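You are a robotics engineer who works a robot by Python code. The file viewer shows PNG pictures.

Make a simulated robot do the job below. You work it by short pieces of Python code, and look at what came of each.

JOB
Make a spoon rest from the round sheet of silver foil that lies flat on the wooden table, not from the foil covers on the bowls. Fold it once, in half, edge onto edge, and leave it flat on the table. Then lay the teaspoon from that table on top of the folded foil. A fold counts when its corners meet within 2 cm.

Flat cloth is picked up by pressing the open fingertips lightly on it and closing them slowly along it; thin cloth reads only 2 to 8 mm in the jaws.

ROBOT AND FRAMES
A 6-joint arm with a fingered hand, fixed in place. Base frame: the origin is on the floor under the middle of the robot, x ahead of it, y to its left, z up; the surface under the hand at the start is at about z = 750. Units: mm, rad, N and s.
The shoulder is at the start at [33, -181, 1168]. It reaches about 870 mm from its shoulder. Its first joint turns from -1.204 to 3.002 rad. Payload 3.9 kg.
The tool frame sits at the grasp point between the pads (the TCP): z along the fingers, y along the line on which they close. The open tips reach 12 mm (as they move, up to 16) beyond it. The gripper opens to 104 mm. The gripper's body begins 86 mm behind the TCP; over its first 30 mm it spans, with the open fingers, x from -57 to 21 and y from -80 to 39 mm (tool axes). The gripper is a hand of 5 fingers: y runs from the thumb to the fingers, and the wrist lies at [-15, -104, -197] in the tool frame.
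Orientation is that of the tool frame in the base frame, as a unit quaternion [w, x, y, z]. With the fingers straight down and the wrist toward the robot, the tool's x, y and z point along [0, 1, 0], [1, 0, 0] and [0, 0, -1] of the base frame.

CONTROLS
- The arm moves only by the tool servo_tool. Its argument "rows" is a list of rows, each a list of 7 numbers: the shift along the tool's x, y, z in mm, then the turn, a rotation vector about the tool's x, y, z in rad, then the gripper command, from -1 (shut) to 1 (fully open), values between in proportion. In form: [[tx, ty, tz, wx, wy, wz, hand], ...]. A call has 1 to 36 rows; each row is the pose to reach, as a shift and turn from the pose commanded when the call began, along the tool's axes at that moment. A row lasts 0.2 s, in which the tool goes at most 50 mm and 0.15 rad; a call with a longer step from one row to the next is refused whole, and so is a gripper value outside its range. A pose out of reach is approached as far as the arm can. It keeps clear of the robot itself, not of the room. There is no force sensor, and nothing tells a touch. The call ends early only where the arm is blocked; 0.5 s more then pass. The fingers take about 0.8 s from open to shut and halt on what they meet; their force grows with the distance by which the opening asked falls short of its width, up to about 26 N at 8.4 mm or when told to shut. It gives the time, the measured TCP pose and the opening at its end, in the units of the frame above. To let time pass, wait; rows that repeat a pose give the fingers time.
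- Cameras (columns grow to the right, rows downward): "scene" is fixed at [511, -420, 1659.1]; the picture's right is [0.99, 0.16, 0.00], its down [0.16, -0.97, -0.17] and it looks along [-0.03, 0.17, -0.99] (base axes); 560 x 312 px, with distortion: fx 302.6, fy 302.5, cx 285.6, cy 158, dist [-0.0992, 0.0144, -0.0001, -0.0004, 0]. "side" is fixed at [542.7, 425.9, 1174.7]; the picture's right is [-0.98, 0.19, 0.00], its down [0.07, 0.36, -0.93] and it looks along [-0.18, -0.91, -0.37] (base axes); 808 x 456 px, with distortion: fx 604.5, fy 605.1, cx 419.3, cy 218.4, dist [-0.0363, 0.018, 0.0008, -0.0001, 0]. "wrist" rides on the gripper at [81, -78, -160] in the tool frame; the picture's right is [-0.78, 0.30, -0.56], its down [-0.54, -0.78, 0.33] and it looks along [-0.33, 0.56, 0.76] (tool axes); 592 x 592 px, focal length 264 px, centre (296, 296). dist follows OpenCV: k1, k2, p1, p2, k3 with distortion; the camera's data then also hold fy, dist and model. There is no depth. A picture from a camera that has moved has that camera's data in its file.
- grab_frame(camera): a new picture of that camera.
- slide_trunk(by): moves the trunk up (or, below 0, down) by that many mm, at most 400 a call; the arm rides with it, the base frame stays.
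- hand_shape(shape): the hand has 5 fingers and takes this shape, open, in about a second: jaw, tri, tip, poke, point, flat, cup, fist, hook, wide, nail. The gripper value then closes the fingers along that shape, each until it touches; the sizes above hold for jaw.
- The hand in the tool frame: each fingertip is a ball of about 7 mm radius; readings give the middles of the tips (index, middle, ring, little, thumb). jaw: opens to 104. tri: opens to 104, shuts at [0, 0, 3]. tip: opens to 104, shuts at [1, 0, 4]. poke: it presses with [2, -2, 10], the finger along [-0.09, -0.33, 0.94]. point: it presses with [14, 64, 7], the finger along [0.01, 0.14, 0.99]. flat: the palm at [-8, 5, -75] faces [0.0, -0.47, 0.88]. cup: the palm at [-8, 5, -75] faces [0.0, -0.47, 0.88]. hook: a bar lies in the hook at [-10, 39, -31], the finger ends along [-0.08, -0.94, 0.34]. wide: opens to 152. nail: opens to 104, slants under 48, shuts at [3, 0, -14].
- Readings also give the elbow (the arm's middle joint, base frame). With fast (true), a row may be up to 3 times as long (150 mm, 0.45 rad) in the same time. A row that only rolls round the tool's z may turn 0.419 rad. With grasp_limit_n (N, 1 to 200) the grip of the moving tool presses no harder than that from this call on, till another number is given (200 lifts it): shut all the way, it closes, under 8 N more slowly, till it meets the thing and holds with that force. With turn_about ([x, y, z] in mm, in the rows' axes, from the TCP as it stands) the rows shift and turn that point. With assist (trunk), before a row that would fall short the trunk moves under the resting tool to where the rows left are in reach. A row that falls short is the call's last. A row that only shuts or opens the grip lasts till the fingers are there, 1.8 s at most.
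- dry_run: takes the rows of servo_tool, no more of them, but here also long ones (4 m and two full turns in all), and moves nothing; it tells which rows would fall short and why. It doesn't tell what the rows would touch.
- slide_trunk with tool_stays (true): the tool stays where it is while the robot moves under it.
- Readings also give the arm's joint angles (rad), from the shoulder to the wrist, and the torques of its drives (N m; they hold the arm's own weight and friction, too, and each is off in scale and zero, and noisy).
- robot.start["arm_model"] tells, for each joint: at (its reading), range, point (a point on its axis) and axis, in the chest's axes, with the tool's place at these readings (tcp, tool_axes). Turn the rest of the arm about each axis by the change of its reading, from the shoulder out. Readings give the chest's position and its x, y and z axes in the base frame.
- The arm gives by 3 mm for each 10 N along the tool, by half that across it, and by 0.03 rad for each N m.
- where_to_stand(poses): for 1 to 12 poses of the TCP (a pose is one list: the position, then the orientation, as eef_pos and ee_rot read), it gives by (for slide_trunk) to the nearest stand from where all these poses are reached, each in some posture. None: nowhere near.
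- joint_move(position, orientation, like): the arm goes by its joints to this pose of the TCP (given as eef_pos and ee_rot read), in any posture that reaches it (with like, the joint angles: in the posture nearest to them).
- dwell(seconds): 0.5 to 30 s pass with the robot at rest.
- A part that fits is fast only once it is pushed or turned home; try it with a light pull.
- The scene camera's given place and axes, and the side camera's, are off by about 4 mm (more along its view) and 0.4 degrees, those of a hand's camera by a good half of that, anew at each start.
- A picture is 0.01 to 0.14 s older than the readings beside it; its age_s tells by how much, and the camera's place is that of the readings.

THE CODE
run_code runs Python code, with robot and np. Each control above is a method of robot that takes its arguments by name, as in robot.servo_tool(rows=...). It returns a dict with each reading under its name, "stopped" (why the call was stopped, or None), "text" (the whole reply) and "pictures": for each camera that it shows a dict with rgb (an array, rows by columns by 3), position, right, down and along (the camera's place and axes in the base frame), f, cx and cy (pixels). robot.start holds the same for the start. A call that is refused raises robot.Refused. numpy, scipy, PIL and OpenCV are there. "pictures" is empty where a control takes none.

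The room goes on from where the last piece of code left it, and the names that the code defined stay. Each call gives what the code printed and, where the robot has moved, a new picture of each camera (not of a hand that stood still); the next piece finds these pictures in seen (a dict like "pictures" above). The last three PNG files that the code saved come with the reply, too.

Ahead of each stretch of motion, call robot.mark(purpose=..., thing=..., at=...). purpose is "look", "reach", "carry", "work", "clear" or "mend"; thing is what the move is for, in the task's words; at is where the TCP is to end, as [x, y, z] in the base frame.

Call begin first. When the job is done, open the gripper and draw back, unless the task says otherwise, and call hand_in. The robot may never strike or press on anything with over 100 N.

Request:
begin()

```text
The code runs in /workdir/runs/start0.
clock: 0.0
eef_pos: [504.0, -345.5, 956.1]
ee_rot: [-0.001, 0.707, 0.707, -0.001]
grip_width: 103.6
shape: jaw
fingertips: [[6.0, 57.0, 2.6], [-11.9, 59.2, 4.2], [-28.2, 58.9, -0.3], [-42.7, 56.5, -18.8], [-0.2, -59.8, 2.3]]
joint angles: [-0.4, 2.147, 0.0, 2.136, 0.883, -0.478, 1.365]
joint torques: [11.26, 8.2, -0.33, -4.17, -0.35, 0.07, -0.1]
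elbow: [144.3, -457.3, 1312.4]
trunk travel left (down, up): [-275.0, 182.0]
chest position: [-5.5, -3.9, 1169.8]
chest axes: [[0.996, 0.0005, -0.0894], [-0.0002, 1.0, 0.0036], [0.0894, -0.0035, 0.996]]
at 0 s; pictures: scene, wrist, side
```

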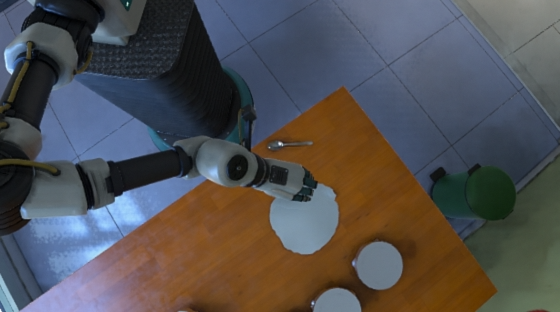

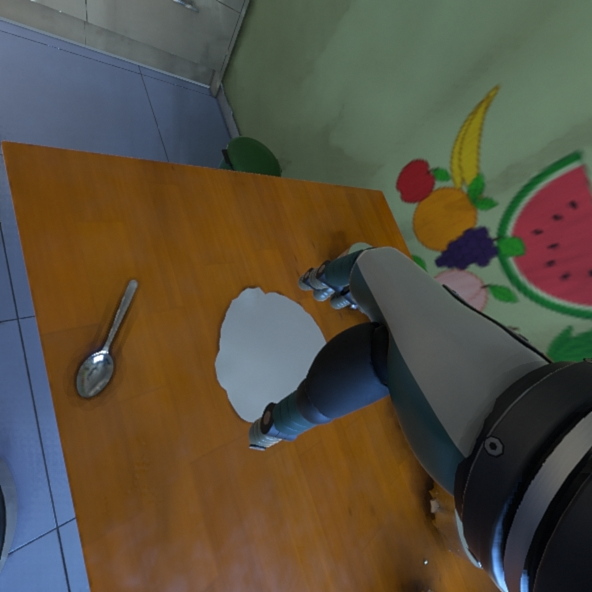

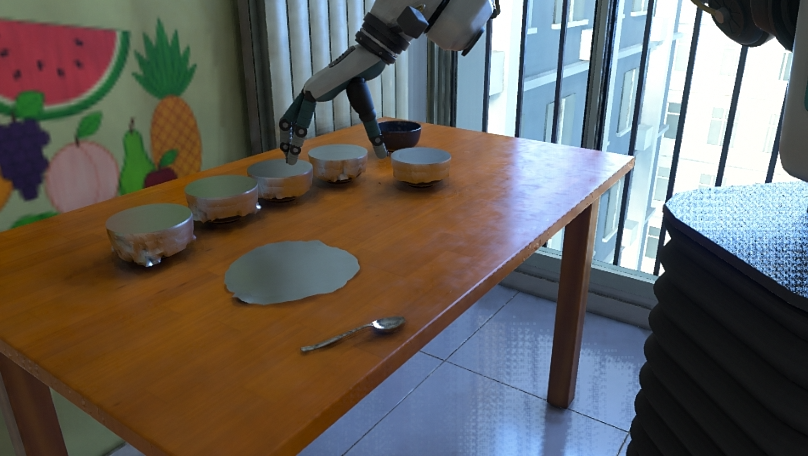

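```python
import numpy as np, cv2, json
from PIL import Image
s=robot.start
print(s.keys())
for k,v in s.items():
    if k not in('pictures',): print(k, v)
for c,p in s['pictures'].items():
    print(c,{k:(v if k!='rgb' else v.shape) for k,v in p.items()})
def up(rgb,box,f,name):
    x0,y0,x1,y1=box
    im=cv2.resize(rgb[y0:y1,x0:x1],None,fx=f,fy=f,interpolation=cv2.INTER_CUBIC)
    Image.fromarray(im).save(name)
P=s['pictures']
up(P['scene']['rgb'],(240,110,420,290),5,'a.png')
up(P['side']['rgb'],(200,220,440,370),4,'b.png')
up(P['wrist']['rgb'],(50,240,370,470),3,'c.png')
```

```text
dict_keys(['stopped', 'text', 'clock', 'eef_pos', 'ee_rot', 'grip_width', 'shape', 'fingertips', 'joint angles', 'joint torques', 'elbow', 'trunk travel left (down, up)', 'chest position', 'chest axes', 'pictures', 'arm_model'])
stopped None
text clock: 0.0
eef_pos: [504.0, -345.5, 956.1]
ee_rot: [-0.001, 0.707, 0.707, -0.001]
grip_width: 103.6
shape: jaw
fingertips: [[6.0, 57.0, 2.6], [-11.9, 59.2, 4.2], [-28.2, 58.9, -0.3], [-42.7, 56.5, -18.8], [-0.2, -59.8, 2.3]]
joint angles: [-0.4, 2.147, 0.0, 2.136, 0.883, -0.478, 1.365]
joint torques: [11.26, 8.2, -0.33, -4.17, -0.35, 0.07, -0.1]
elbow: [144.3, -457.3, 1312.4]
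trunk travel left (down, up): [-275.0, 182.0]
chest position: [-5.5, -3.9, 1169.8]
chest axes: [[0.996, 0.0005, -0.0894], [-0.0002, 1.0, 0.0036], [0.0894, -0.0035, 0.996]]
clock 0.0
eef_pos [504.0, -345.5, 956.1]
ee_rot [-0.001, 0.707, 0.707, -0.001]
grip_width 103.6
shape jaw
fingertips [[6.0, 57.0, 2.6], [-11.9, 59.2, 4.2], [-28.2, 58.9, -0.3], [-42.7, 56.5, -18.8], [-0.2, -59.8, 2.3]]
joint angles [-0.4, 2.147, 0.0, 2.136, 0.883, -0.478, 1.365]
joint torques [11.26, 8.2, -0.33, -4.17, -0.35, 0.07, -0.1]
elbow [144.3, -457.3, 1312.4]
trunk travel left (down, up) [-275.0, 182.0]
chest position [-5.5, -3.9, 1169.8]
chest axes [[0.996, 0.0005, -0.0894], [-0.0002, 1.0, 0.0036], [0.0894, -0.0035, 0.996]]
arm_model {'at': [-0.40003, 2.14623, 0.0, 2.13576, 0.88314, -0.47822, 1.36555], 'range': [[-1.15192, 2.96706], [-0.40143, 2.56563], [0.0, 0.0], [0.03491, 2.51327], [-2.86234, 2.86234], [-2.00713, 2.00713], [-3.00197, 3.00197]], 'point': [[38.5, -107.4, 1.4], [38.5, -177.1, 1.6], [59.4, -260.3, 51.7], [135.8, -454.2, 157.0], [220.4, -432.1, 105.5], [402.3, -352.3, 22.8], [439.2, -352.6, -17.9]], 'axis': [[-0.0003, -1.0, 0.0035], [-0.9215, 0.0017, 0.3884], [0.0, 0.0, 0.0], [0.326, 0.5469, 0.7711], [0.6653, 0.4468, -0.5981], [0.726, -0.2, 0.658], [0.6709, -0.0046, -0.7416]], 'slides': [False, False, False, False, False, False, False], 'tcp': [524.0, -338.5, -164.4], 'tool_axes': [[0.0002, 1.0, -0.0061], [0.996, 0.0003, 0.0895], [0.0895, -0.0061, -0.996]]}
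scene {'position': array([ 511. , -420. , 1659.1]), 'right': array([0.9872, 0.1597, 0.    ]), 'down': array([ 0.1575, -0.973 , -0.1685]), 'along': array([-0.0269,  0.1663, -0.9857]), 'f': 302.6, 'cx': 285.6, 'cy': 158.0, 'fy': 302.5, 'dist': array([-0.0992,  0.0144, -0.0001, -0.0004,  0.    ]), 'model': 'radial', 'age_s': 0.039, 'rgb': (312, 560, 3)}
wrist {'position': array([ 426.2, -264.1, 1114.2]), 'right': array([ 0.2978, -0.7764,  0.5554]), 'down': array([-0.7776, -0.5348, -0.3307]), 'along': array([ 0.5538, -0.3334, -0.763 ]), 'f': 263.9, 'cx': 296.0, 'cy': 296.0, 'age_s': 0.04, 'rgb': (592, 592, 3)}
side {'position': array([ 542.7,  425.9, 1174.7]), 'right': array([-0.9817,  0.1905,  0.    ]), 'down': array([ 0.0708,  0.3647, -0.9284]), 'along': array([-0.1769, -0.9114, -0.3716]), 'f': 604.5, 'cx': 419.3, 'cy': 218.4, 'fy': 605.1, 'dist': array([-0.0363,  0.018 ,  0.0008, -0.0001,  0.    ]), 'model': 'radial', 'age_s': 0.031, 'rgb': (456, 808, 3)}
at 0 s; pictures: a.png, b.png, c.png
```

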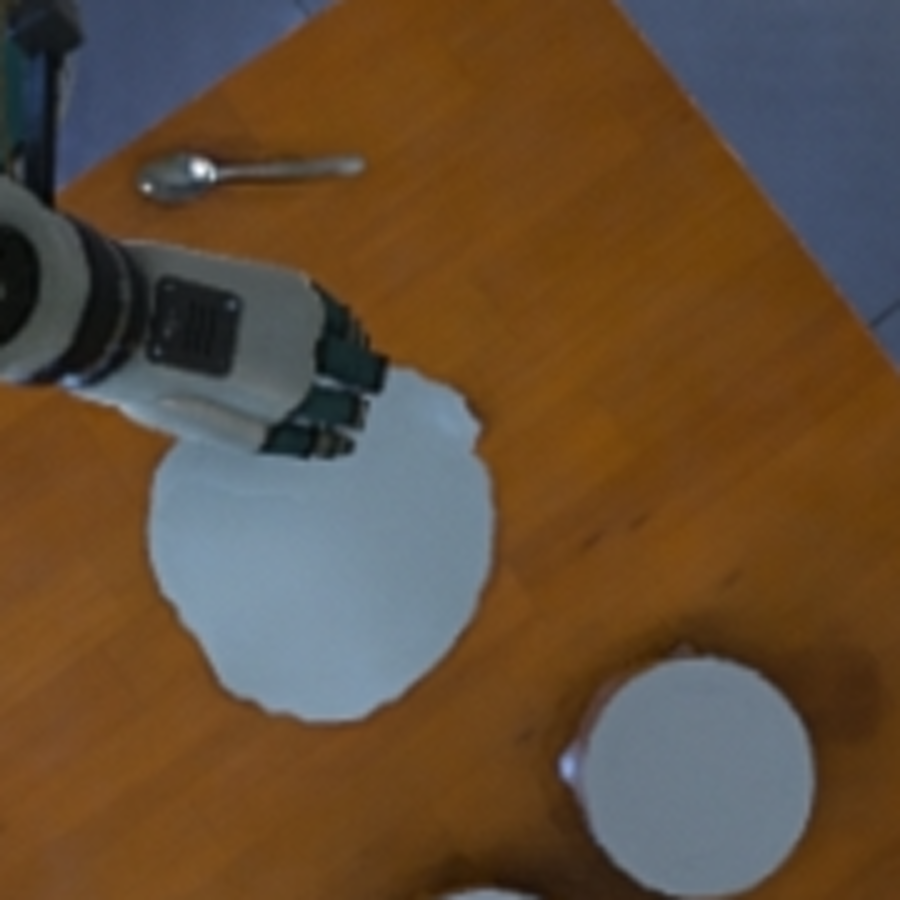

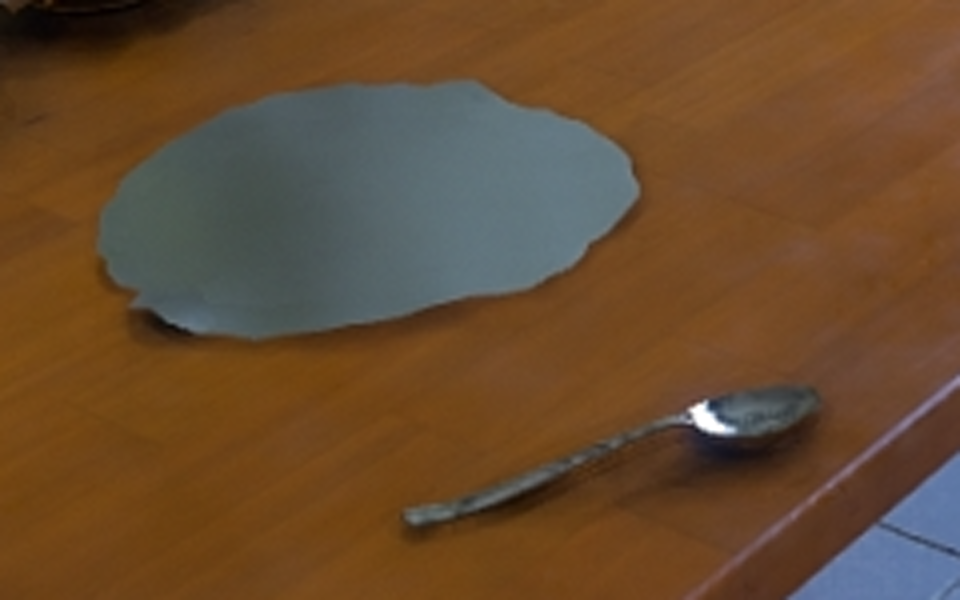

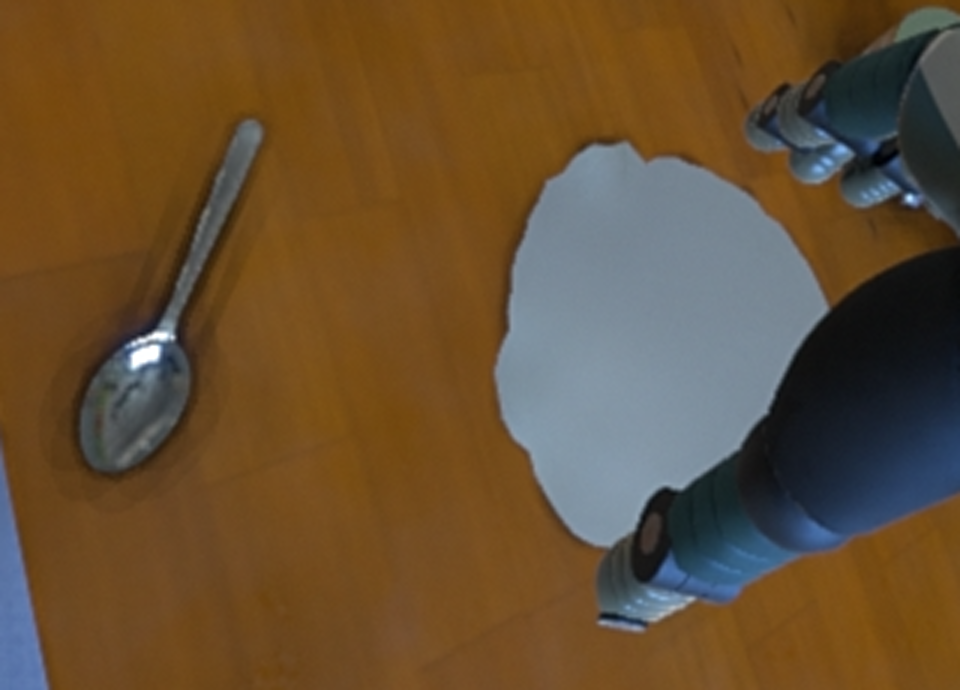

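```python
from scipy.spatial.transform import Rotation as Rot, Slerp
def K(p): return np.array([[p['f'],0,p['cx']],[0,p.get('fy',p['f']),p['cy']],[0,0,1.]])
def Rm(p): return np.array([p['right'],p['down'],p['along']],float)
def ray(p,uv):
    uv=np.atleast_2d(np.array(uv,float))
    d=p.get('dist',None)
    n=cv2.undistortPoints(uv.reshape(-1,1,2),K(p),np.array(d,float) if d is not None else np.zeros(5)).reshape(-1,2)
    v=np.c_[n,np.ones(len(n))]@Rm(p)
    return v/np.linalg.norm(v,axis=1,keepdims=True)
def onz(p,uv,z):
    v=ray(p,uv); o=np.array(p['position'],float)
    return o+v*((z-o[2])/v[:,2])[:,None]
def proj(p,X):
    X=np.atleast_2d(np.array(X,float))
    c=(X-np.array(p['position']))@Rm(p).T
    d=p.get('dist',None)
    uv,_=cv2.projectPoints(c,np.zeros(3),np.zeros(3),K(p),np.array(d,float) if d is not None else np.zeros(5))
    return uv.reshape(-1,2)
def tri(obs):
    A=np.zeros((3,3));b=np.zeros(3);L=[]
    for p,uv in obs:
        v=ray(p,uv)[0];o=np.array(p['position'],float);M=np.eye(3)-np.outer(v,v);A+=M;b+=M@o;L.append((M,o))
    X=np.linalg.solve(A,b)
    return X,[round(float(np.linalg.norm(M@(X-o))),1) for M,o in L]
def ortho(p,x0,x1,y0,y1,z,s=3):
    xs=np.arange(x0,x1,1/s);ys=np.arange(y1,y0,-1/s)
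    X,Y=np.meshgrid(xs,ys)
    uv=proj(p,np.c_[X.ravel(),Y.ravel(),np.full(X.size,z)]).astype(np.float32)
    im=cv2.remap(p['rgb'],uv[:,0].reshape(X.shape),uv[:,1].reshape(X.shape),cv2.INTER_CUBIC)
    return im
def grid(im,x0,x1,y0,y1,s,step=50):
    im=im.copy()
    for x in range(int(np.ceil(x0/step)*step),int(x1),step):
        cv2.line(im,(int((x-x0)*s),0),(int((x-x0)*s),im.shape[0]),(255,255,0),1);cv2.putText(im,str(x),(int((x-x0)*s)+2,12),0,0.4,(255,255,255))
    for y in range(int(np.ceil(y0/step)*step),int(y1),step):
        cv2.line(im,(0,int((y1-y)*s)),(im.shape[1],int((y1-y)*s)),(255,255,0),1);cv2.putText(im,str(y),(2,int((y1-y)*s)-2),0,0.4,(255,255,255))
    return im
np.set_printoptions(precision=1,suppress=True,linewidth=160)
P0=P
print('table corner',tri([(P['scene'],(343.5,86)),(P['wrist'],(2.5,142))]))
print('table corner2',tri([(P['scene'],(497,291)),(P['wrist'],(382,190.5))]))
print('spoon end',tri([(P['scene'],(240+365/5-.5,110+165/5-.5)),(P['wrist'],(50+253/3-.5,240+120/3-.5)),(P['side'],(200+403/4-.5,220+517/4-.5))]))
print('spoon neck',tri([(P['scene'],(240+218/5-.5,110+174/5-.5)),(P['wrist'],(50+166/3-.5,240+330/3-.5)),(P['side'],(200+688/4-.5,220+418/4-.5))]))
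print('spoon tip',tri([(P['scene'],(240+137/5-.5,110+182/5-.5)),(P['wrist'],(50+100/3-.5,240+472/3-.5)),(P['side'],(200+822/4-.5,220+398/4-.5))]))
print('lip',tri([(P['scene'],(240+483/5-.5,110+428/5-.5)),(P['wrist'],(50+629/3-.5,240+143/3-.5)),(P['side'],(200+131/4-.5,220+305/4-.5))]))
for c,n in zip(['scene','side','wrist'],'abc'):
    Image.fromarray(grid(ortho(P[c],400,760,-600,-140,750,2),400,760,-600,-140,2)).save(n+'.png')
```

```text
table corner (array([632. ,  -7.1, 752.5]), [0.5, 0.5])
table corner2 (array([1180.7, -562.1,  759.4]), [5.4, 5.4])
spoon end (array([ 563.2, -206.8,  758.8]), [3.5, 0.9, 2.9])
spoon neck (array([ 475.3, -230.1,  769.3]), [2.7, 1.4, 1.4])
spoon tip (array([ 429.1, -241.3,  764.6]), [4.2, 1.4, 2.9])
lip (array([ 655.5, -353.5,  760.3]), [3.5, 1.1, 2.9])
at 0 s; pictures: a.png, b.png, c.png
```

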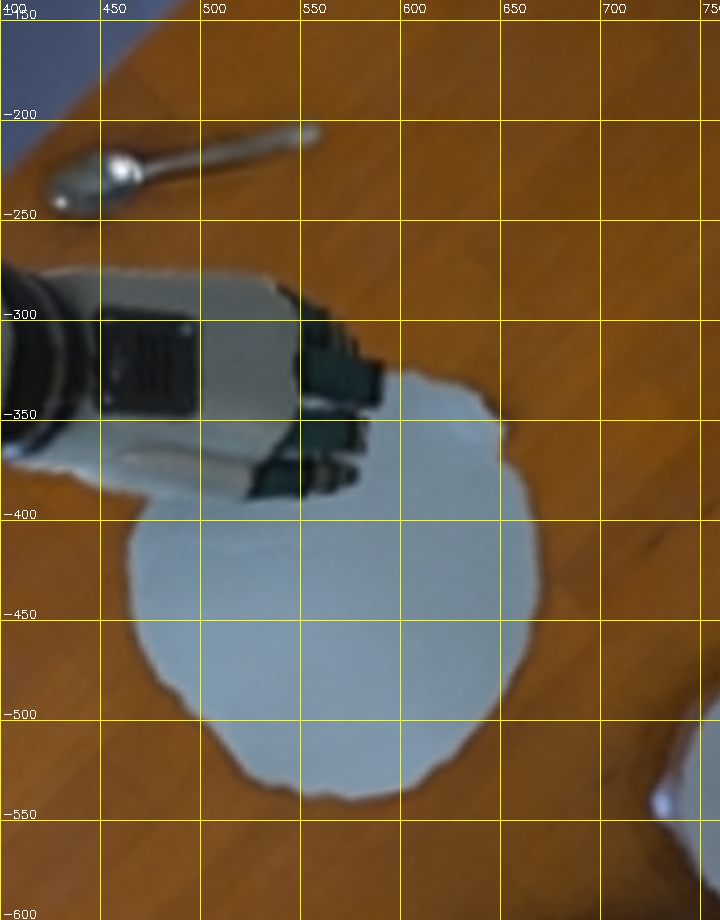

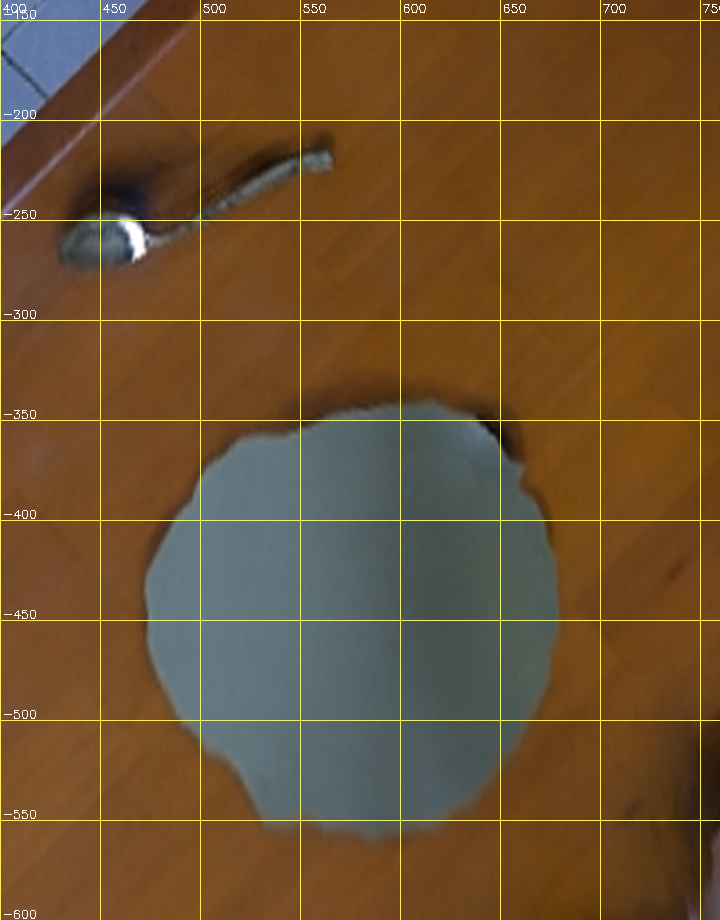

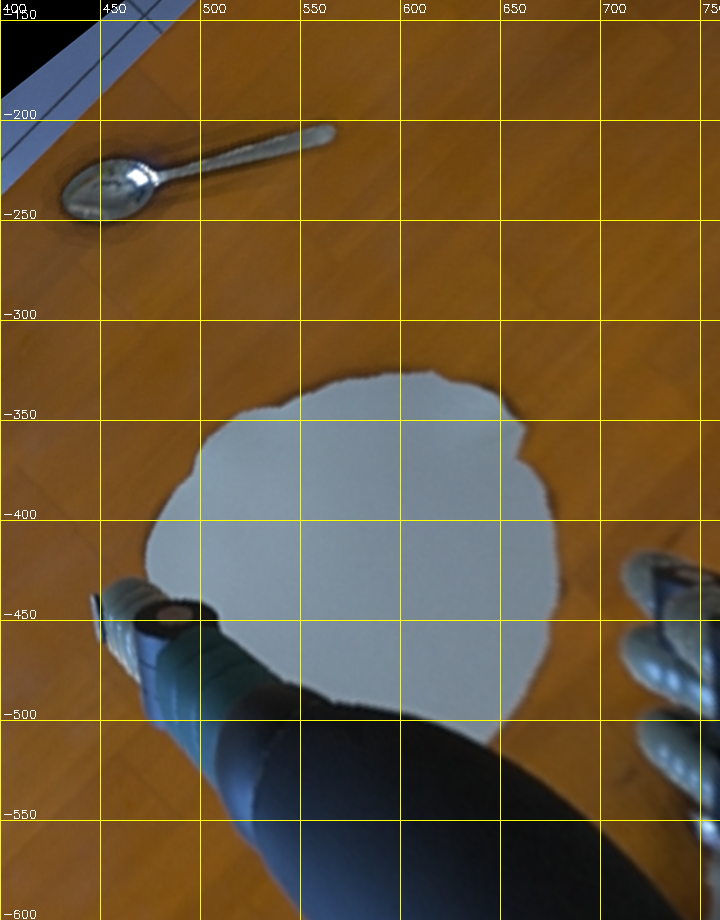

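```python
def RT(r):
    q=r['ee_rot']; return Rot.from_quat([q[1],q[2],q[3],q[0]]), np.array(r['eef_pos'],float)
def tips(r):
    R,t=RT(r); return R.apply(np.array(r['fingertips']))+t
def crop(p,box,f,pts=None,rad=None,gain=1.0):
    x0,y0,x1,y1=box
    im=cv2.resize(p['rgb'][y0:y1,x0:x1],None,fx=f,fy=f,interpolation=cv2.INTER_CUBIC)
    if gain!=1: im=(255*np.clip(im/255.*gain,0,1)**0.85).astype(np.uint8)
    if pts is not None:
        pts=np.atleast_2d(pts)
        for X,uv in zip(pts,proj(p,pts)):
            d=(X-p['position'])@p['along']
            c=(int(round((uv[0]-x0+.5)*f)),int(round((uv[1]-y0+.5)*f)))
            cv2.circle(im,c,int(rad*p['f']/d*f) if rad else 2,(255,0,0),1)
    return im
def sv(im,n): Image.fromarray(im).save(n+'.png')
print(tips(s))
sv(crop(P['side'],(260,60,410,180),6,tips(s),7,1.4),'a')
sv(crop(P['wrist'],(230,230,400,470),4,tips(s),7,1.4),'b')
sv(crop(P['side'],(215,270,305,315),11,None,None,1.7),'c')
```

```text
[[ 561.  -339.5  953.3]
 [ 563.2 -357.4  951.7]
 [ 562.9 -373.7  956.2]
 [ 560.6 -388.2  974.7]
 [ 444.2 -345.7  954. ]]
at 0 s; pictures: a.png, b.png, c.png
```

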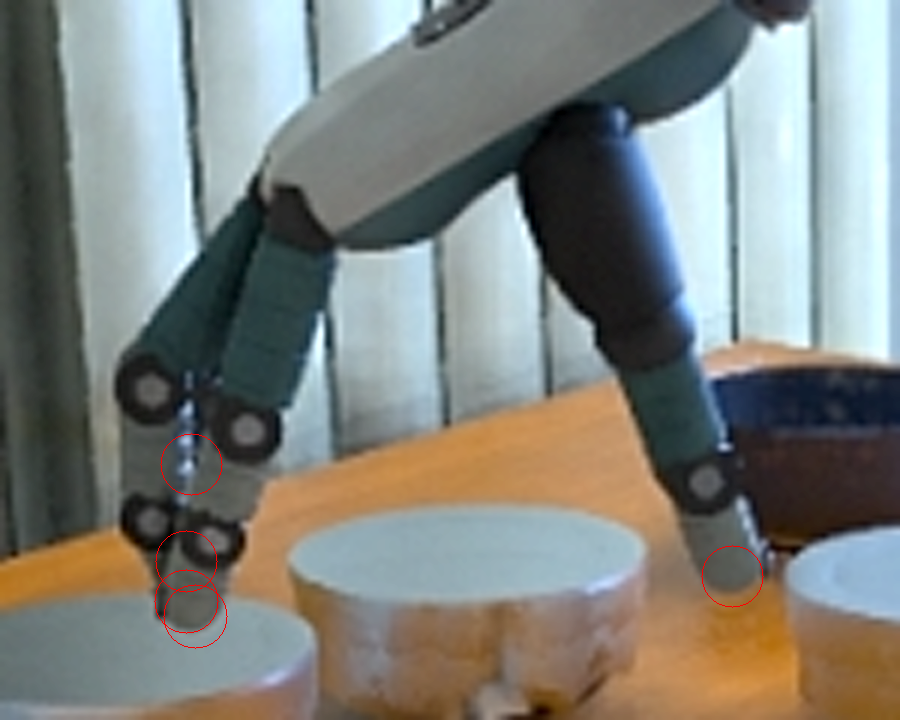

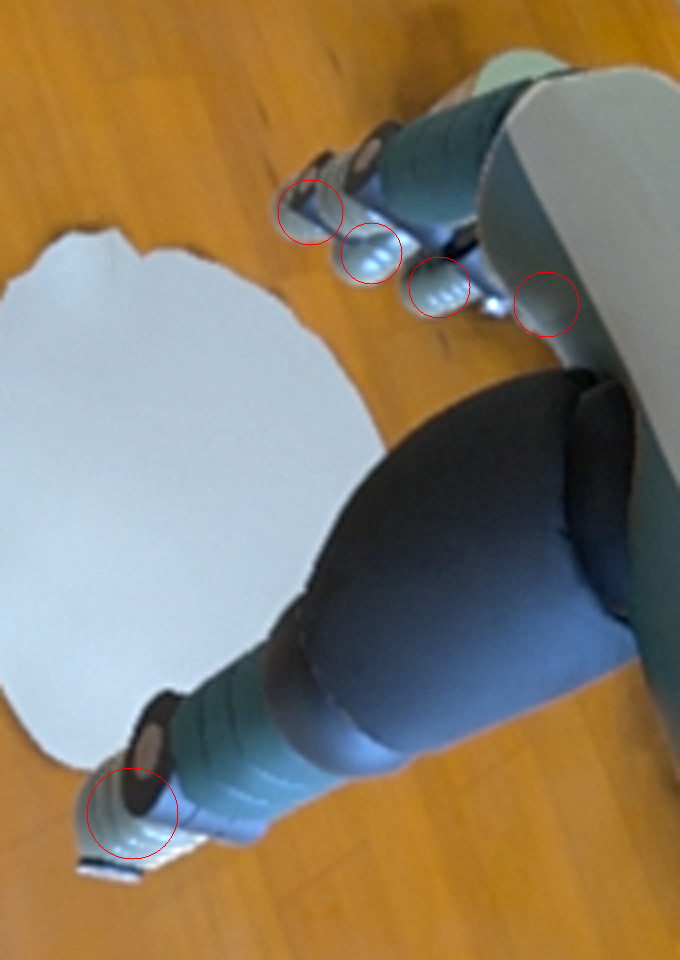

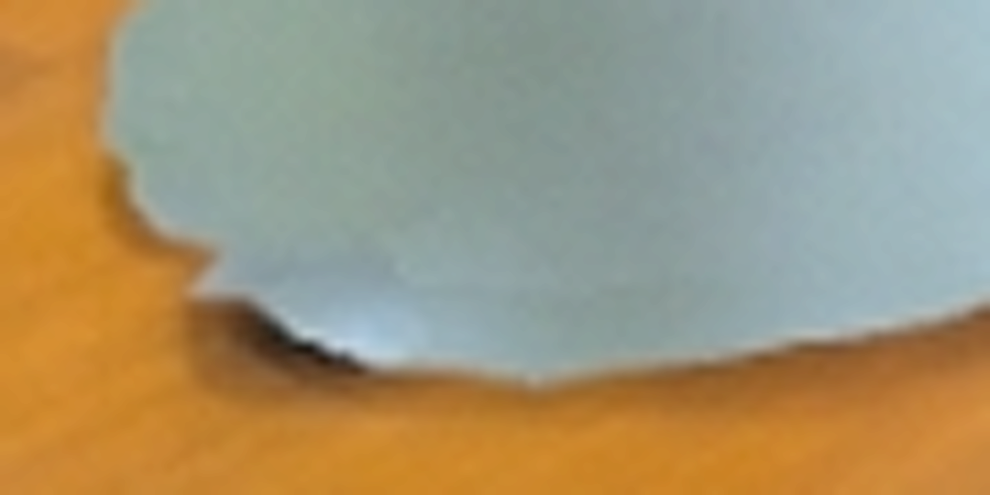

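```python
R0=Rot.from_matrix(np.array([[0,1,0],[1,0,0],[0,0,-1.]]).T)
def ori(a,t=0,r=0):
    return Rot.from_euler('z',a,degrees=True)*Rot.from_euler('y',t,degrees=True)*Rot.from_euler('x',r,degrees=True)*R0
def quat(R):
    q=R.as_quat(); return [q[3],q[0],q[1],q[2]]
cmd={'p':np.array(s['eef_pos'],float),'R':RT(s)[0],'g':1.0}
def G(w): return float(np.clip(w/104*2-1,-1,1))
def torows(poses):
    rows=[]
    for p,R,g in poses:
        rows.append([*map(float,cmd['R'].inv().apply(np.array(p)-cmd['p'])),*map(float,(cmd['R'].inv()*R).as_rotvec()),float(g)])
    return rows
def show(r):
    R,t=RT(r)
    print('t',r['clock'],'stopped',r['stopped'],'pos',t,'err',t-cmd['p'],'roterr(deg)',np.degrees((R*cmd['R'].inv()).as_rotvec()),'w',r['grip_width'])
    print(' tips tool',r['fingertips']); print(' tips world',tips(r).round(1).tolist()); print(' q',r['joint angles'],'tau',r['joint torques'])
last=s
def run(poses,verbose=True,**kw):
    global last
    r=robot.servo_tool(rows=torows(poses),**kw)
    p,R,g=poses[-1]; cmd.update(p=np.array(p,float),R=R,g=g)
    last=r
    if verbose or r['stopped']: show(r)
    if r['stopped']: print(r['text'])
    return r
def ease(n):
    x=np.arange(1,n+1)/n; return x*x*(3-2*x)
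def line(p,R=None,g=None,n=5,start=None,smooth=True):
    p0,Ra,g0=start if start is not None else (cmd['p'],cmd['R'],cmd['g'])
    R=Ra if R is None else R; g=g0 if g is None else g
    sl=Slerp([0,1],Rot.concatenate([Ra,R]))
    return [(p0+(np.array(p,float)-p0)*k,sl(min(k,1.0)),g0+(g-g0)*k) for k in (ease(n) if smooth else np.arange(1,n+1)/n)]
C=np.array([570,-432.]);a=46;u=np.array([np.cos(np.radians(a)),np.sin(np.radians(a))])
path=[([*(C+u*100),810],ori(a,0),0),([*(C+u*100),762],ori(a,20),0),([*(C+u*60),830],ori(a,20),0),([*(C),860],ori(a,0),0),([*(C-u*60),830],ori(a,-20),0),([*(C-u*100),765],ori(a,-35),0)]
print(robot.dry_run(rows=torows(path))['text'])
```

```text
would fall short: row 1, 2, 3, 4, 5, 6 (row 1: the arm can't take that pose from this posture; short by 126.0 mm and 0.506 rad; the last pose is in reach with the trunk moved by -100.0 mm; with assist the robot looks for a place from which the rows are in reach)
fingertips at the last pose, as now bent (base frame): [[529.0, -463.0, 797.0], [543.0, -474.0, 797.0], [553.0, -487.0, 800.0], [555.0, -507.0, 815.0], [467.0, -536.0, 731.0]]
at 0 s; pictures: scene, wrist, side
```

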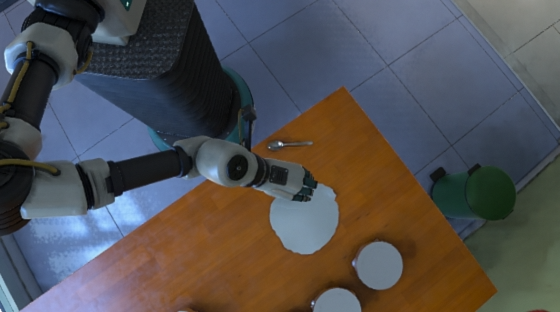

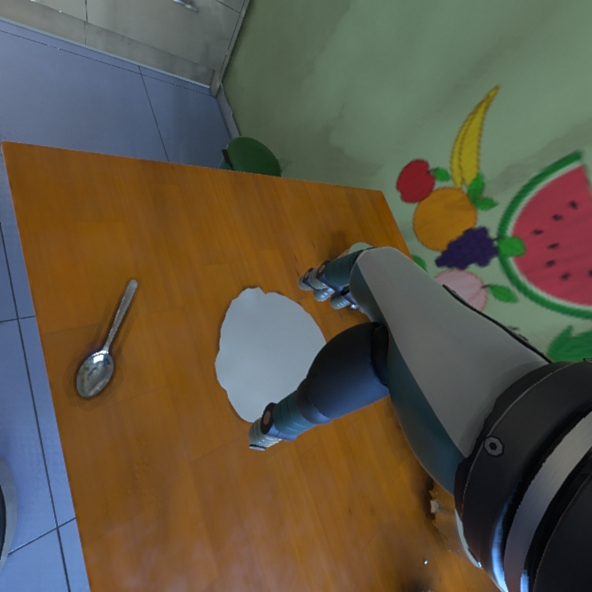

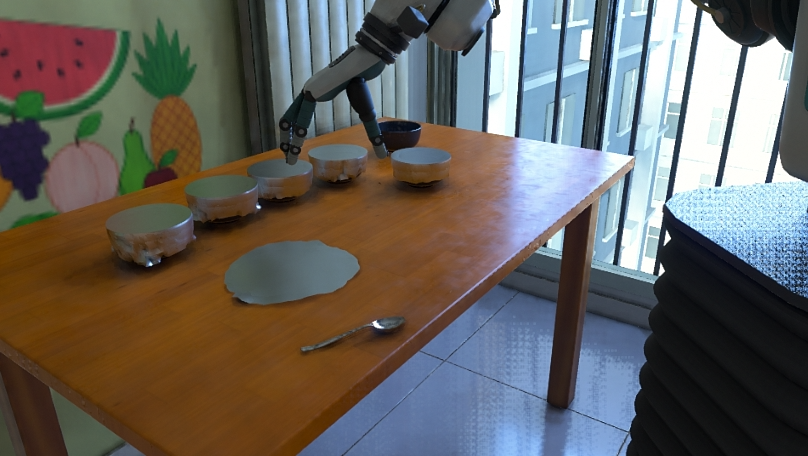

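```python
from scipy.optimize import least_squares
am=s['arm_model']
AT=np.array(am['at']);RG=np.array(am['range']);PT=np.array(am['point']);AX=np.array(am['axis']);TC=np.array(am['tcp']);TA=np.array(am['tool_axes']).T
CH=np.array(s['chest axes']).T;CP=np.array(s['chest position'])
J=[0,1,3,4,5,6]
def fk(q,dz=0):
    R=np.eye(3);t=np.zeros(3);pts=[]
    for j in J:
        pts.append(R@PT[j]+t)
        Rj=Rot.from_rotvec(AX[j]/np.linalg.norm(AX[j])*(q[j]-AT[j])).as_matrix()
        t=t+R@(PT[j]-Rj@PT[j]);R=R@Rj
    cp=CP+[0,0,dz]
    return CH@(R@TC+t)+cp,Rot.from_matrix(CH@R@TA),np.array(pts)@CH.T+cp
def ik(p,R,q0,dz=0):
    def f(x):
        q=np.zeros(7);q[J]=x
        pp,RR,_=fk(q,dz); return np.r_[pp-p,200*(RR*R.inv()).as_rotvec()]
    o=least_squares(f,np.clip(q0[J],RG[J,0]+1e-4,RG[J,1]-1e-4),bounds=(RG[J,0],RG[J,1]))
    q=np.zeros(7);q[J]=o.x
    return q,np.linalg.norm(o.fun)
print(fk(AT)[0],fk(AT)[2])
def chk(path,dz,q0=AT,v=True):
    q=q0.copy();out=[]
    for p,R,g in path:
        q,e=ik(np.array(p,float),R,q,dz);out.append(e)
        if v: print('  ',np.round(p),np.array2string(q,precision=2),round(e,1),'elbow',fk(q,dz)[2][2].round(),'wr',fk(q,dz)[2][4].round())
    return out
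for dz in (0,-100,-150,-200,-260):
    print(dz);chk(path,dz)
print(robot.where_to_stand(poses=[[*map(float,p),*quat(R)] for p,R,g in path])['text'])
```

```text
[ 501.8 -341.6  958. ] [[  33.  -111.3 1167.4]
 [  33.  -181.  1167.3]
 [ 143.9 -458.6 1312.4]
 [ 223.5 -436.3 1253.6]
 [ 397.3 -356.1 1155.3]
 [ 430.4 -356.2 1111.4]]
0
   [ 639. -360.  810.] [-1.15  2.57  0.    1.29  1.01  0.52  0.9 ] 36.1 elbow [ 305. -361. 1229.] wr [ 538. -422. 1025.]
   [ 639. -360.  762.] [-1.15  2.57  0.    1.31  0.62  0.37  1.21] 76.3 elbow [ 305. -361. 1229.] wr [ 534. -397. 1016.]
   [ 612. -389.  830.] [-1.15  2.57  0.    1.06  0.23  0.65  1.6 ] 28.4 elbow [ 305. -361. 1229.] wr [ 563. -413. 1061.]
   [ 570. -432.  860.] [-1.12  2.35  0.    1.1   0.55  0.81  1.18] 0.0 elbow [ 261. -417. 1222.] wr [ 508. -518. 1057.]
   [ 528. -475.  830.] [-1.15  2.13  0.    1.23  0.9   0.93  0.68] 15.7 elbow [ 209. -461. 1196.] wr [ 412. -589.  992.]
   [ 501. -504.  765.] [-1.15  1.98  0.    1.4   1.1   0.91  0.34] 70.3 elbow [ 168. -484. 1182.] wr [ 336. -595.  939.]
-100
   [ 639. -360.  810.] [-1.13  2.56  0.    0.97  0.6   0.85  1.37] 0.0 elbow [ 302. -364. 1134.] wr [ 578. -446. 1007.]
   [ 639. -360.  762.] [-1.14  2.57  0.    1.02  0.35  0.73  1.54] 44.0 elbow [ 304. -361. 1132.] wr [ 572. -423.  982.]
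   [ 612. -389.  830.] [-1.06  2.57  0.    0.89  0.13  0.95  1.73] 12.8 elbow [ 299. -361. 1153.] wr [ 584. -430. 1050.]
   [ 570. -432.  860.] [-0.87  2.3   0.    1.11  0.26  0.9   1.43] 0.0 elbow [ 231. -427. 1170.] wr [ 508. -518. 1057.]
   [ 528. -475.  830.] [-0.91  2.05  0.    1.18  0.57  1.    0.99] 0.0 elbow [ 179. -474. 1126.] wr [ 424. -605.  980.]
   [ 501. -504.  765.] [-1.15  2.    0.    1.18  0.96  1.18  0.62] 19.1 elbow [ 174. -482. 1084.] wr [ 360. -639.  884.]
-150
   [ 639. -360.  810.] [-1.03  2.54  0.    0.97  0.5   0.9   1.48] 0.0 elbow [ 292. -367. 1110.] wr [ 578. -446. 1007.]
   [ 639. -360.  762.] [-1.05  2.57  0.    1.    0.25  0.81  1.64] 39.8 elbow [ 298. -361. 1106.] wr [ 577. -421.  979.]
   [ 612. -389.  830.] [-0.98  2.57  0.    0.87  0.07  1.04  1.78] 13.1 elbow [ 290. -361. 1126.] wr [ 584. -431. 1049.]
   [ 570. -432.  860.] [-0.78  2.31  0.    1.08  0.17  0.98  1.54] 0.0 elbow [ 222. -426. 1139.] wr [ 508. -518. 1057.]
   [ 528. -475.  830.] [-0.75  2.02  0.    1.18  0.39  1.01  1.16] 0.0 elbow [ 159. -479. 1091.] wr [ 424. -605.  980.]
   [ 501. -504.  765.] [-1.13  2.01  0.    1.07  0.9   1.31  0.75] 0.0 elbow [ 176. -480. 1038.] wr [ 373. -657.  867.]
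-200
   [ 639. -360.  810.] [-0.95  2.54  0.    0.94  0.41  0.97  1.57] 0.0 elbow [ 284. -367. 1081.] wr [ 578. -446. 1007.]
   [ 639. -360.  762.] [-0.97  2.57  0.    0.98  0.18  0.89  1.71] 38.6 elbow [ 290. -361. 1077.] wr [ 579. -420.  977.]
   [ 612. -389.  830.] [-0.9   2.57  0.    0.84  0.04  1.13  1.81] 16.1 elbow [ 281. -361. 1095.] wr [ 580. -433. 1048.]
   [ 570. -432.  860.] [-0.71  2.33  0.    1.02  0.12  1.07  1.62] 0.0 elbow [ 216. -422. 1105.] wr [ 508. -518. 1057.]
   [ 528. -475.  830.] [-0.62  2.01  0.    1.15  0.27  1.05  1.3 ] 0.0 elbow [ 147. -481. 1054.] wr [ 424. -605.  980.]
   [ 501. -504.  765.] [-0.9   1.93  0.    1.12  0.68  1.23  0.89] 0.0 elbow [ 145. -491. 1006.] wr [ 373. -657.  867.]
-260
   [ 639. -360.  810.] [-0.88  2.56  0.    0.86  0.35  1.09  1.67] 0.0 elbow [ 278. -363. 1039.] wr [ 578. -446. 1007.]
   [ 639. -360.  762.] [-0.88  2.57  0.    0.95  0.12  0.99  1.78] 40.9 elbow [ 278. -361. 1041.] wr [ 576. -422.  974.]
   [ 612. -389.  830.] [-0.82  2.57  0.    0.79  0.02  1.23  1.84] 23.1 elbow [ 270. -361. 1055.] wr [ 571. -438. 1045.]
   [ 570. -432.  860.] [-0.66  2.37  0.    0.92  0.1   1.21  1.69] 0.0 elbow [ 215. -412. 1061.] wr [ 508. -518. 1057.]
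   [ 528. -475.  830.] [-0.51  2.04  0.    1.1   0.18  1.12  1.44] 0.0 elbow [ 142. -477. 1013.] wr [ 424. -605.  980.]
   [ 501. -504.  765.] [-0.65  1.86  0.    1.12  0.45  1.19  1.1 ] 0.0 elbow [ 119. -498.  957.] wr [ 373. -657.  867.]
by: -100.0
at 0 s; pictures: scene, wrist, side
```

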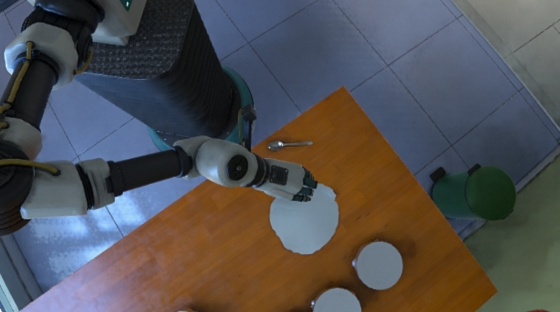

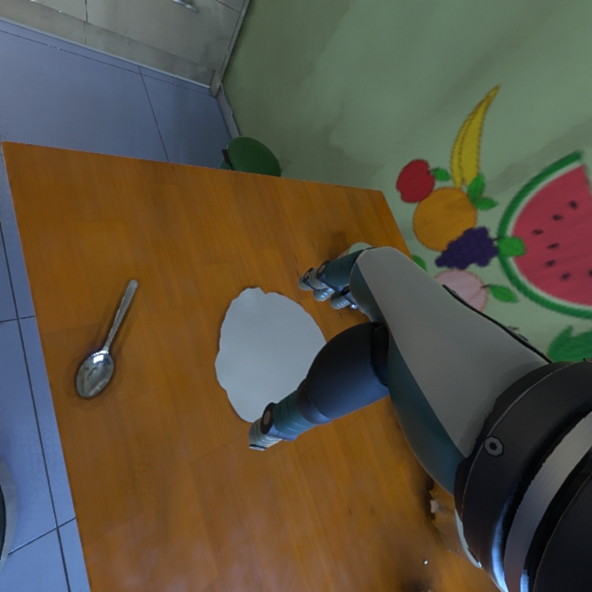

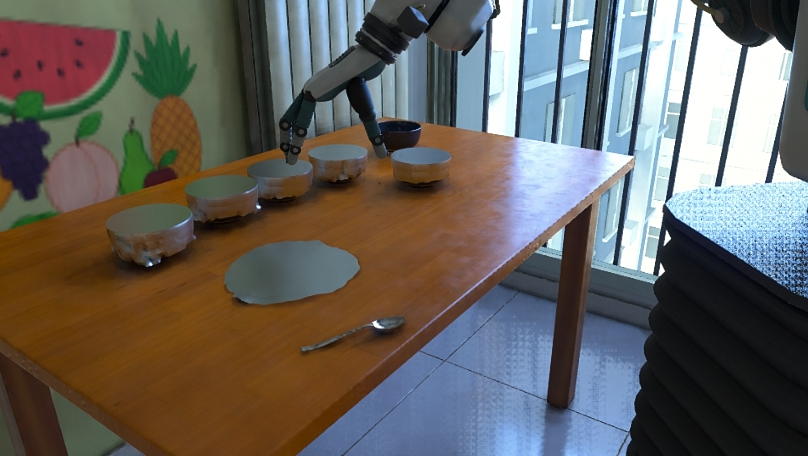

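```python
def marg(q): return float(np.min(np.minimum(q[J]-RG[J,0],RG[J,1]-q[J])))
qn=np.array([-1.0,2.4,0,1.0,0.5,0.9,1.4])
for dz in (-120,-160,-200,-240):
  for a_ in (30,46,60):
    u_=np.array([np.cos(np.radians(a_)),np.sin(np.radians(a_))])
    o=[]
    for t in (-10,0,10,20):
        q,e=ik(np.array([*(C+u_*100),762]),ori(a_,t),qn,dz);o.append((t,round(e),round(marg(q),2)))
    o2=[]
    for t in (-15,-35):
        q,e=ik(np.array([*(C-u_*100),762]),ori(a_,t),qn,dz);o2.append((t,round(e),round(marg(q),2)))
    print(dz,a_,o,o2)
  for a_ in (104,-76):
    for t in (0,-20):
        q,e=ik(np.array([495,-224,762]),ori(a_,t),qn,dz);print('   spoon',a_,t,round(e),round(marg(q),2),np.array2string(q,precision=2))
```

```text
-120 30 [(-10, 0, 0.02), (0, 4, 0.0), (10, 19, 0.0), (20, 41, 0.0)] [(-15, 0, 0.52), (-35, 0, 0.41)]
-120 46 [(-10, 5, 0.0), (0, 6, 0.0), (10, 20, 0.0), (20, 42, 0.0)] [(-15, 0, 0.13), (-35, 12, 0.0)]
-120 60 [(-10, 12, 0.0), (0, 8, 0.0), (10, 20, 0.0), (20, 40, 0.0)] [(-15, 25, 0.0), (-35, 51, 0.0)]
   spoon 104 0 21 0.0 [-0.91  2.57  0.    1.56  0.32  0.92  0.65]
   spoon 104 -20 11 0.0 [-1.1   2.57  0.    1.33  0.54  1.31  0.52]
   spoon -76 0 96 0.0 [-0.65  2.57  0.    2.3   0.83 -0.71  3.  ]
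   spoon -76 -20 130 0.0 [-0.68  2.57  0.    2.36  0.65 -1.    3.  ]
-160 30 [(-10, 0, 0.07), (0, 0, 0.02), (10, 15, 0.0), (20, 39, 0.0)] [(-15, 0, 0.75), (-35, 3, 0.82)]
-160 46 [(-10, 0, 0.06), (0, 0, 0.01), (10, 16, 0.0), (20, 39, 0.0)] [(-15, 0, 0.28), (-35, 0, 0.05)]
-160 60 [(-10, 0, 0.01), (0, 0, 0.01), (10, 16, 0.0), (20, 37, 0.0)] [(-15, 14, 0.0), (-35, 37, 0.0)]
   spoon 104 0 18 0.0 [-0.83  2.57  0.    1.56  0.26  0.98  0.74]
   spoon 104 -20 6 0.0 [-1.02  2.57  0.    1.34  0.5   1.36  0.6 ]
   spoon -76 0 95 0.0 [-0.55  2.57  0.    2.35  0.86 -0.75  3.  ]
   spoon -76 -20 126 0.0 [-0.59  2.57  0.    2.42  0.68 -1.04  3.  ]
-200 30 [(-10, 0, 0.09), (0, 0, 0.03), (10, 13, 0.0), (20, 38, 0.0)] [(-15, 0, 1.02), (-35, 14, 0.93)]
-200 46 [(-10, 0, 0.08), (0, 0, 0.02), (10, 15, 0.0), (20, 39, 0.0)] [(-15, 0, 0.41), (-35, 0, 0.24)]
-200 60 [(-10, 0, 0.07), (0, 0, 0.01), (10, 15, 0.0), (20, 37, 0.0)] [(-15, 5, 0.0), (-35, 26, 0.0)]
   spoon 104 0 16 0.0 [-0.74  2.57  0.    1.55  0.22  1.05  0.81]
   spoon 104 -20 2 0.0 [-0.94  2.57  0.    1.34  0.46  1.4   0.67]
   spoon -76 0 97 0.0 [-0.45  2.57  0.    2.4   0.91 -0.77  2.97]
   spoon -76 -20 124 0.0 [-0.5   2.57  0.    2.47  0.71 -1.07  3.  ]
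-240 30 [(-10, 0, 0.1), (0, 0, 0.03), (10, 14, 0.0), (20, 39, 0.0)] [(-15, 1, 0.9), (-35, 22, 1.05)]
-240 46 [(-10, 0, 0.09), (0, 0, 0.02), (10, 16, 0.0), (20, 40, 0.0)] [(-15, 0, 0.53), (-35, 0, 0.41)]
-240 60 [(-10, 0, 0.07), (0, 0, 0.01), (10, 16, 0.0), (20, 38, 0.0)] [(-15, 0, 0.0), (-35, 17, 0.0)]
   spoon 104 0 17 0.0 [-0.67  2.57  0.    1.54  0.19  1.11  0.88]
   spoon 104 -20 0 0.0 [-0.86  2.57  0.    1.34  0.44  1.44  0.74]
   spoon -76 0 101 0.0 [-0.33  2.57  0.    2.43  1.   -0.77  2.88]
   spoon -76 -20 125 0.0 [-0.4   2.57  0.    2.51  0.74 -1.1   3.  ]
at 0 s; pictures: none, as the robot has not moved
```

```python
rng=np.random.default_rng(0)
def allik(p,R,dz,n=25):
    sols=[]
    for i in range(n):
        q0=RG[:,0]+rng.random(7)*(RG[:,1]-RG[:,0])
        q,e=ik(np.array(p,float),R,q0,dz)
        if e<1.5 and not any(np.abs(q-x).max()<0.1 for x in sols): sols.append(q)
    return sols
import time;t0=time.time()
for dz in (0,-180):
  for nm,p,R in [('lip0',[*(C+u*100),762],ori(46,0)),('lip20',[*(C+u*100),762],ori(46,20)),('end',[*(C-u*100),762],ori(46,-30)),('spoon104',[495,-224,762],ori(104,0)),('spoon-76',[495,-224,762],ori(-76,0))]:
    for q in allik(p,R,dz,14):
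        print(dz,nm,np.array2string(q,precision=2),round(marg(q),2),'elbow',fk(q,dz)[2][2].round(),'wr',fk(q,dz)[2][4].round())
print(time.time()-t0)
```

```text
0 lip0 [ 1.06  0.37  0.    0.59  0.79 -1.31 -1.18] 0.55 elbow [ 305. -300. 1017.] wr [ 578. -446.  959.]
0 end [ 0.84  0.83  0.    0.37  1.76 -1.49 -1.77] 0.34 elbow [ 208. -425. 1025.] wr [ 379. -649.  881.]
0 spoon104 [ 0.69  0.38  0.    1.02 -2.22  1.89  1.25] 0.12 elbow [ 231. -303.  930.] wr [ 535. -322.  959.]
0 spoon-76 [ 0.41 -0.28  0.    1.5  -0.9  -1.64  1.24] 0.12 elbow [163. -90. 875.] wr [ 455. -126.  959.]
-180 lip0 [ 1.13  0.42  0.    1.03  0.8  -1.71 -0.86] 0.29 elbow [ 308. -317.  860.] wr [ 578. -446.  959.]
-180 lip0 [-1.06  2.55  0.    0.98  0.53  0.88  1.44] 0.02 elbow [ 296. -366. 1071.] wr [ 578. -446.  959.]
-180 lip0 [ 1.17  0.56  0.    0.66 -2.28  1.57  1.96] 0.44 elbow [ 295. -357.  883.] wr [ 578. -446.  959.]
-180 lip20 [ 1.42  0.44  0.    0.38 -2.76  1.63  1.96] 0.1 elbow [ 331. -323.  946.] wr [ 629. -393.  983.]
-180 lip20 [ 1.38  0.26  0.    0.6   0.33 -1.74 -0.96] 0.27 elbow [ 349. -265.  928.] wr [ 629. -392.  983.]
-180 end [-1.    2.16  0.    0.79 -2.36 -1.35 -1.99] 0.15 elbow [ 209. -457. 1046.] wr [ 380. -650.  881.]
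-180 end [ 0.49  1.17  0.    1.18  2.13 -1.31 -1.2 ] 0.7 elbow [ 110. -486.  881.] wr [ 380. -650.  881.]
-180 end [-0.93  1.95  0.    1.12  0.65  1.18  0.9 ] 0.22 elbow [ 153. -488. 1026.] wr [ 380. -650.  881.]
-180 end [ 0.58  1.02  0.    0.75 -1.12  1.48  1.59] 0.53 elbow [ 141. -463.  848.] wr [ 380. -650.  881.]
-180 spoon-76 [ 0.71 -0.32  0.    1.69 -1.03 -1.99  0.89] 0.02 elbow [239. -78. 748.] wr [ 455. -126.  959.]
10.96781873703003
at 0 s; pictures: none, as the robot has not moved
```

```python
robot.mark(purpose='reach',thing='round sheet of silver foil',at=[504,-345,821])
r=robot.slide_trunk(by=-135)
print(r['text'])
cmd.update(p=np.array(r['eef_pos'],float),R=RT(r)[0]); last=r
CH=np.array(r['chest axes']).T;CP=np.array(r['chest position'])
qc=np.array(r['joint angles']);print(fk(qc)[0])
path=[([*(C+u*100),800],ori(a,0),0),([*(C+u*100),762],ori(a,0),0),([*(C+u*60),830],ori(a,0),0),([*(C),860],ori(a,0),0),([*(C-u*60),830],ori(a,-20),0),([*(C-u*95),765],ori(a,-30),0)]
for dz in (0,-30,-60):
    print(dz);chk(path,dz,qc)
print(robot.dry_run(rows=torows(path))['text'])
```

```text
clock: 2.3
eef_pos: [503.5, -344.4, 821.6]
ee_rot: [0.001, 0.707, 0.707, 0.0]
grip_width: 103.6
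shape: jaw
fingertips: [[6.0, 57.0, 2.6], [-11.9, 59.2, 4.2], [-28.2, 58.9, -0.3], [-42.7, 56.5, -18.8], [-0.2, -59.8, 2.3]]
joint angles: [0.023, 1.81, 0.0, 2.306, 0.981, -0.834, 1.082]
joint torques: [8.52, 10.18, -0.39, -2.44, -0.76, 0.3, -0.06]
elbow: [122.4, -500.4, 1086.3]
trunk travel left (down, up): [-140.0, 317.0]
chest position: [40.8, -3.0, 1029.2]
chest axes: [[0.9657, 0.0009, -0.2597], [0.0, 1.0, 0.0034], [0.2597, -0.0033, 0.9657]]
[ 502.  -340.4  825.6]
0
   [ 639. -360.  800.] [-0.71  2.43  0.    1.26  0.39  0.74  1.42] 0.0 elbow [ 303. -395. 1138.] wr [ 578. -446.  997.]
   [ 639. -360.  762.] [-0.79  2.45  0.    1.26  0.51  0.7   1.31] 0.0 elbow [ 314. -392. 1120.] wr [ 578. -446.  959.]
   [ 612. -389.  830.] [-0.58  2.32  0.    1.28  0.19  0.79  1.52] 0.0 elbow [ 267. -422. 1148.] wr [ 550. -474. 1027.]
   [ 570. -432.  860.] [-0.42  2.16  0.    1.26 -0.08  0.9   1.63] 0.0 elbow [ 217. -455. 1144.] wr [ 508. -518. 1057.]
   [ 528. -475.  830.] [-0.32  1.79  0.    1.27 -0.    0.96  1.33] 0.0 elbow [ 142. -503. 1063.] wr [ 424. -605.  980.]
   [ 504. -500.  765.] [-0.65  1.78  0.    1.22  0.47  1.1   0.88] 0.0 elbow [ 152. -503. 1040.] wr [ 383. -647.  884.]
-30
   [ 639. -360.  800.] [-0.65  2.43  0.    1.24  0.32  0.78  1.5 ] 0.0 elbow [ 295. -396. 1121.] wr [ 578. -446.  997.]
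   [ 639. -360.  762.] [-0.72  2.44  0.    1.26  0.42  0.73  1.4 ] 0.0 elbow [ 305. -395. 1104.] wr [ 578. -446.  959.]
   [ 612. -389.  830.] [-0.53  2.32  0.    1.26  0.14  0.84  1.58] 0.0 elbow [ 260. -421. 1129.] wr [ 550. -474. 1027.]
   [ 570. -432.  860.] [-0.36  2.17  0.    1.24 -0.11  0.96  1.68] 0.0 elbow [ 212. -453. 1124.] wr [ 508. -518. 1057.]
   [ 528. -475.  830.] [-0.22  1.78  0.    1.26 -0.1   1.    1.44] 0.0 elbow [ 136. -504. 1036.] wr [ 424. -605.  980.]
   [ 504. -500.  765.] [-0.47  1.71  0.    1.21  0.26  1.08  1.05] 0.0 elbow [ 131. -508. 1004.] wr [ 383. -647.  884.]
-60
   [ 639. -360.  800.] [-0.6   2.43  0.    1.22  0.27  0.83  1.57] 0.0 elbow [ 288. -395. 1102.] wr [ 578. -446.  997.]
   [ 639. -360.  762.] [-0.66  2.43  0.    1.25  0.34  0.77  1.48] 0.0 elbow [ 297. -396. 1087.] wr [ 578. -446.  959.]
   [ 612. -389.  830.] [-0.48  2.33  0.    1.23  0.1   0.9   1.64] 0.0 elbow [ 255. -419. 1109.] wr [ 550. -474. 1027.]
   [ 570. -432.  860.] [-0.32  2.19  0.    1.21 -0.12  1.02  1.72] 0.0 elbow [ 210. -449. 1105.] wr [ 508. -518. 1057.]
   [ 528. -475.  830.] [-0.14  1.78  0.    1.24 -0.16  1.05  1.52] 0.0 elbow [ 133. -504. 1012.] wr [ 424. -605.  980.]
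   [ 504. -500.  765.] [-0.29  1.64  0.    1.2   0.05  1.1   1.21] 0.0 elbow [ 116. -510.  964.] wr [ 383. -647.  884.]
would fall short: row 1, 2, 3, 4, 5, 6 (row 1: the arm can't take that pose from this posture; short by 77.0 mm and 0.436 rad; another posture of the arm reaches the last pose; with assist the robot looks for a place from which the rows are in reach)
fingertips at the last pose, as now bent (base frame): [[535.0, -459.0, 792.0], [548.0, -470.0, 792.0], [559.0, -483.0, 795.0], [562.0, -501.0, 810.0], [468.0, -536.0, 734.0]]
at 2 s; pictures: scene, wrist, side
```

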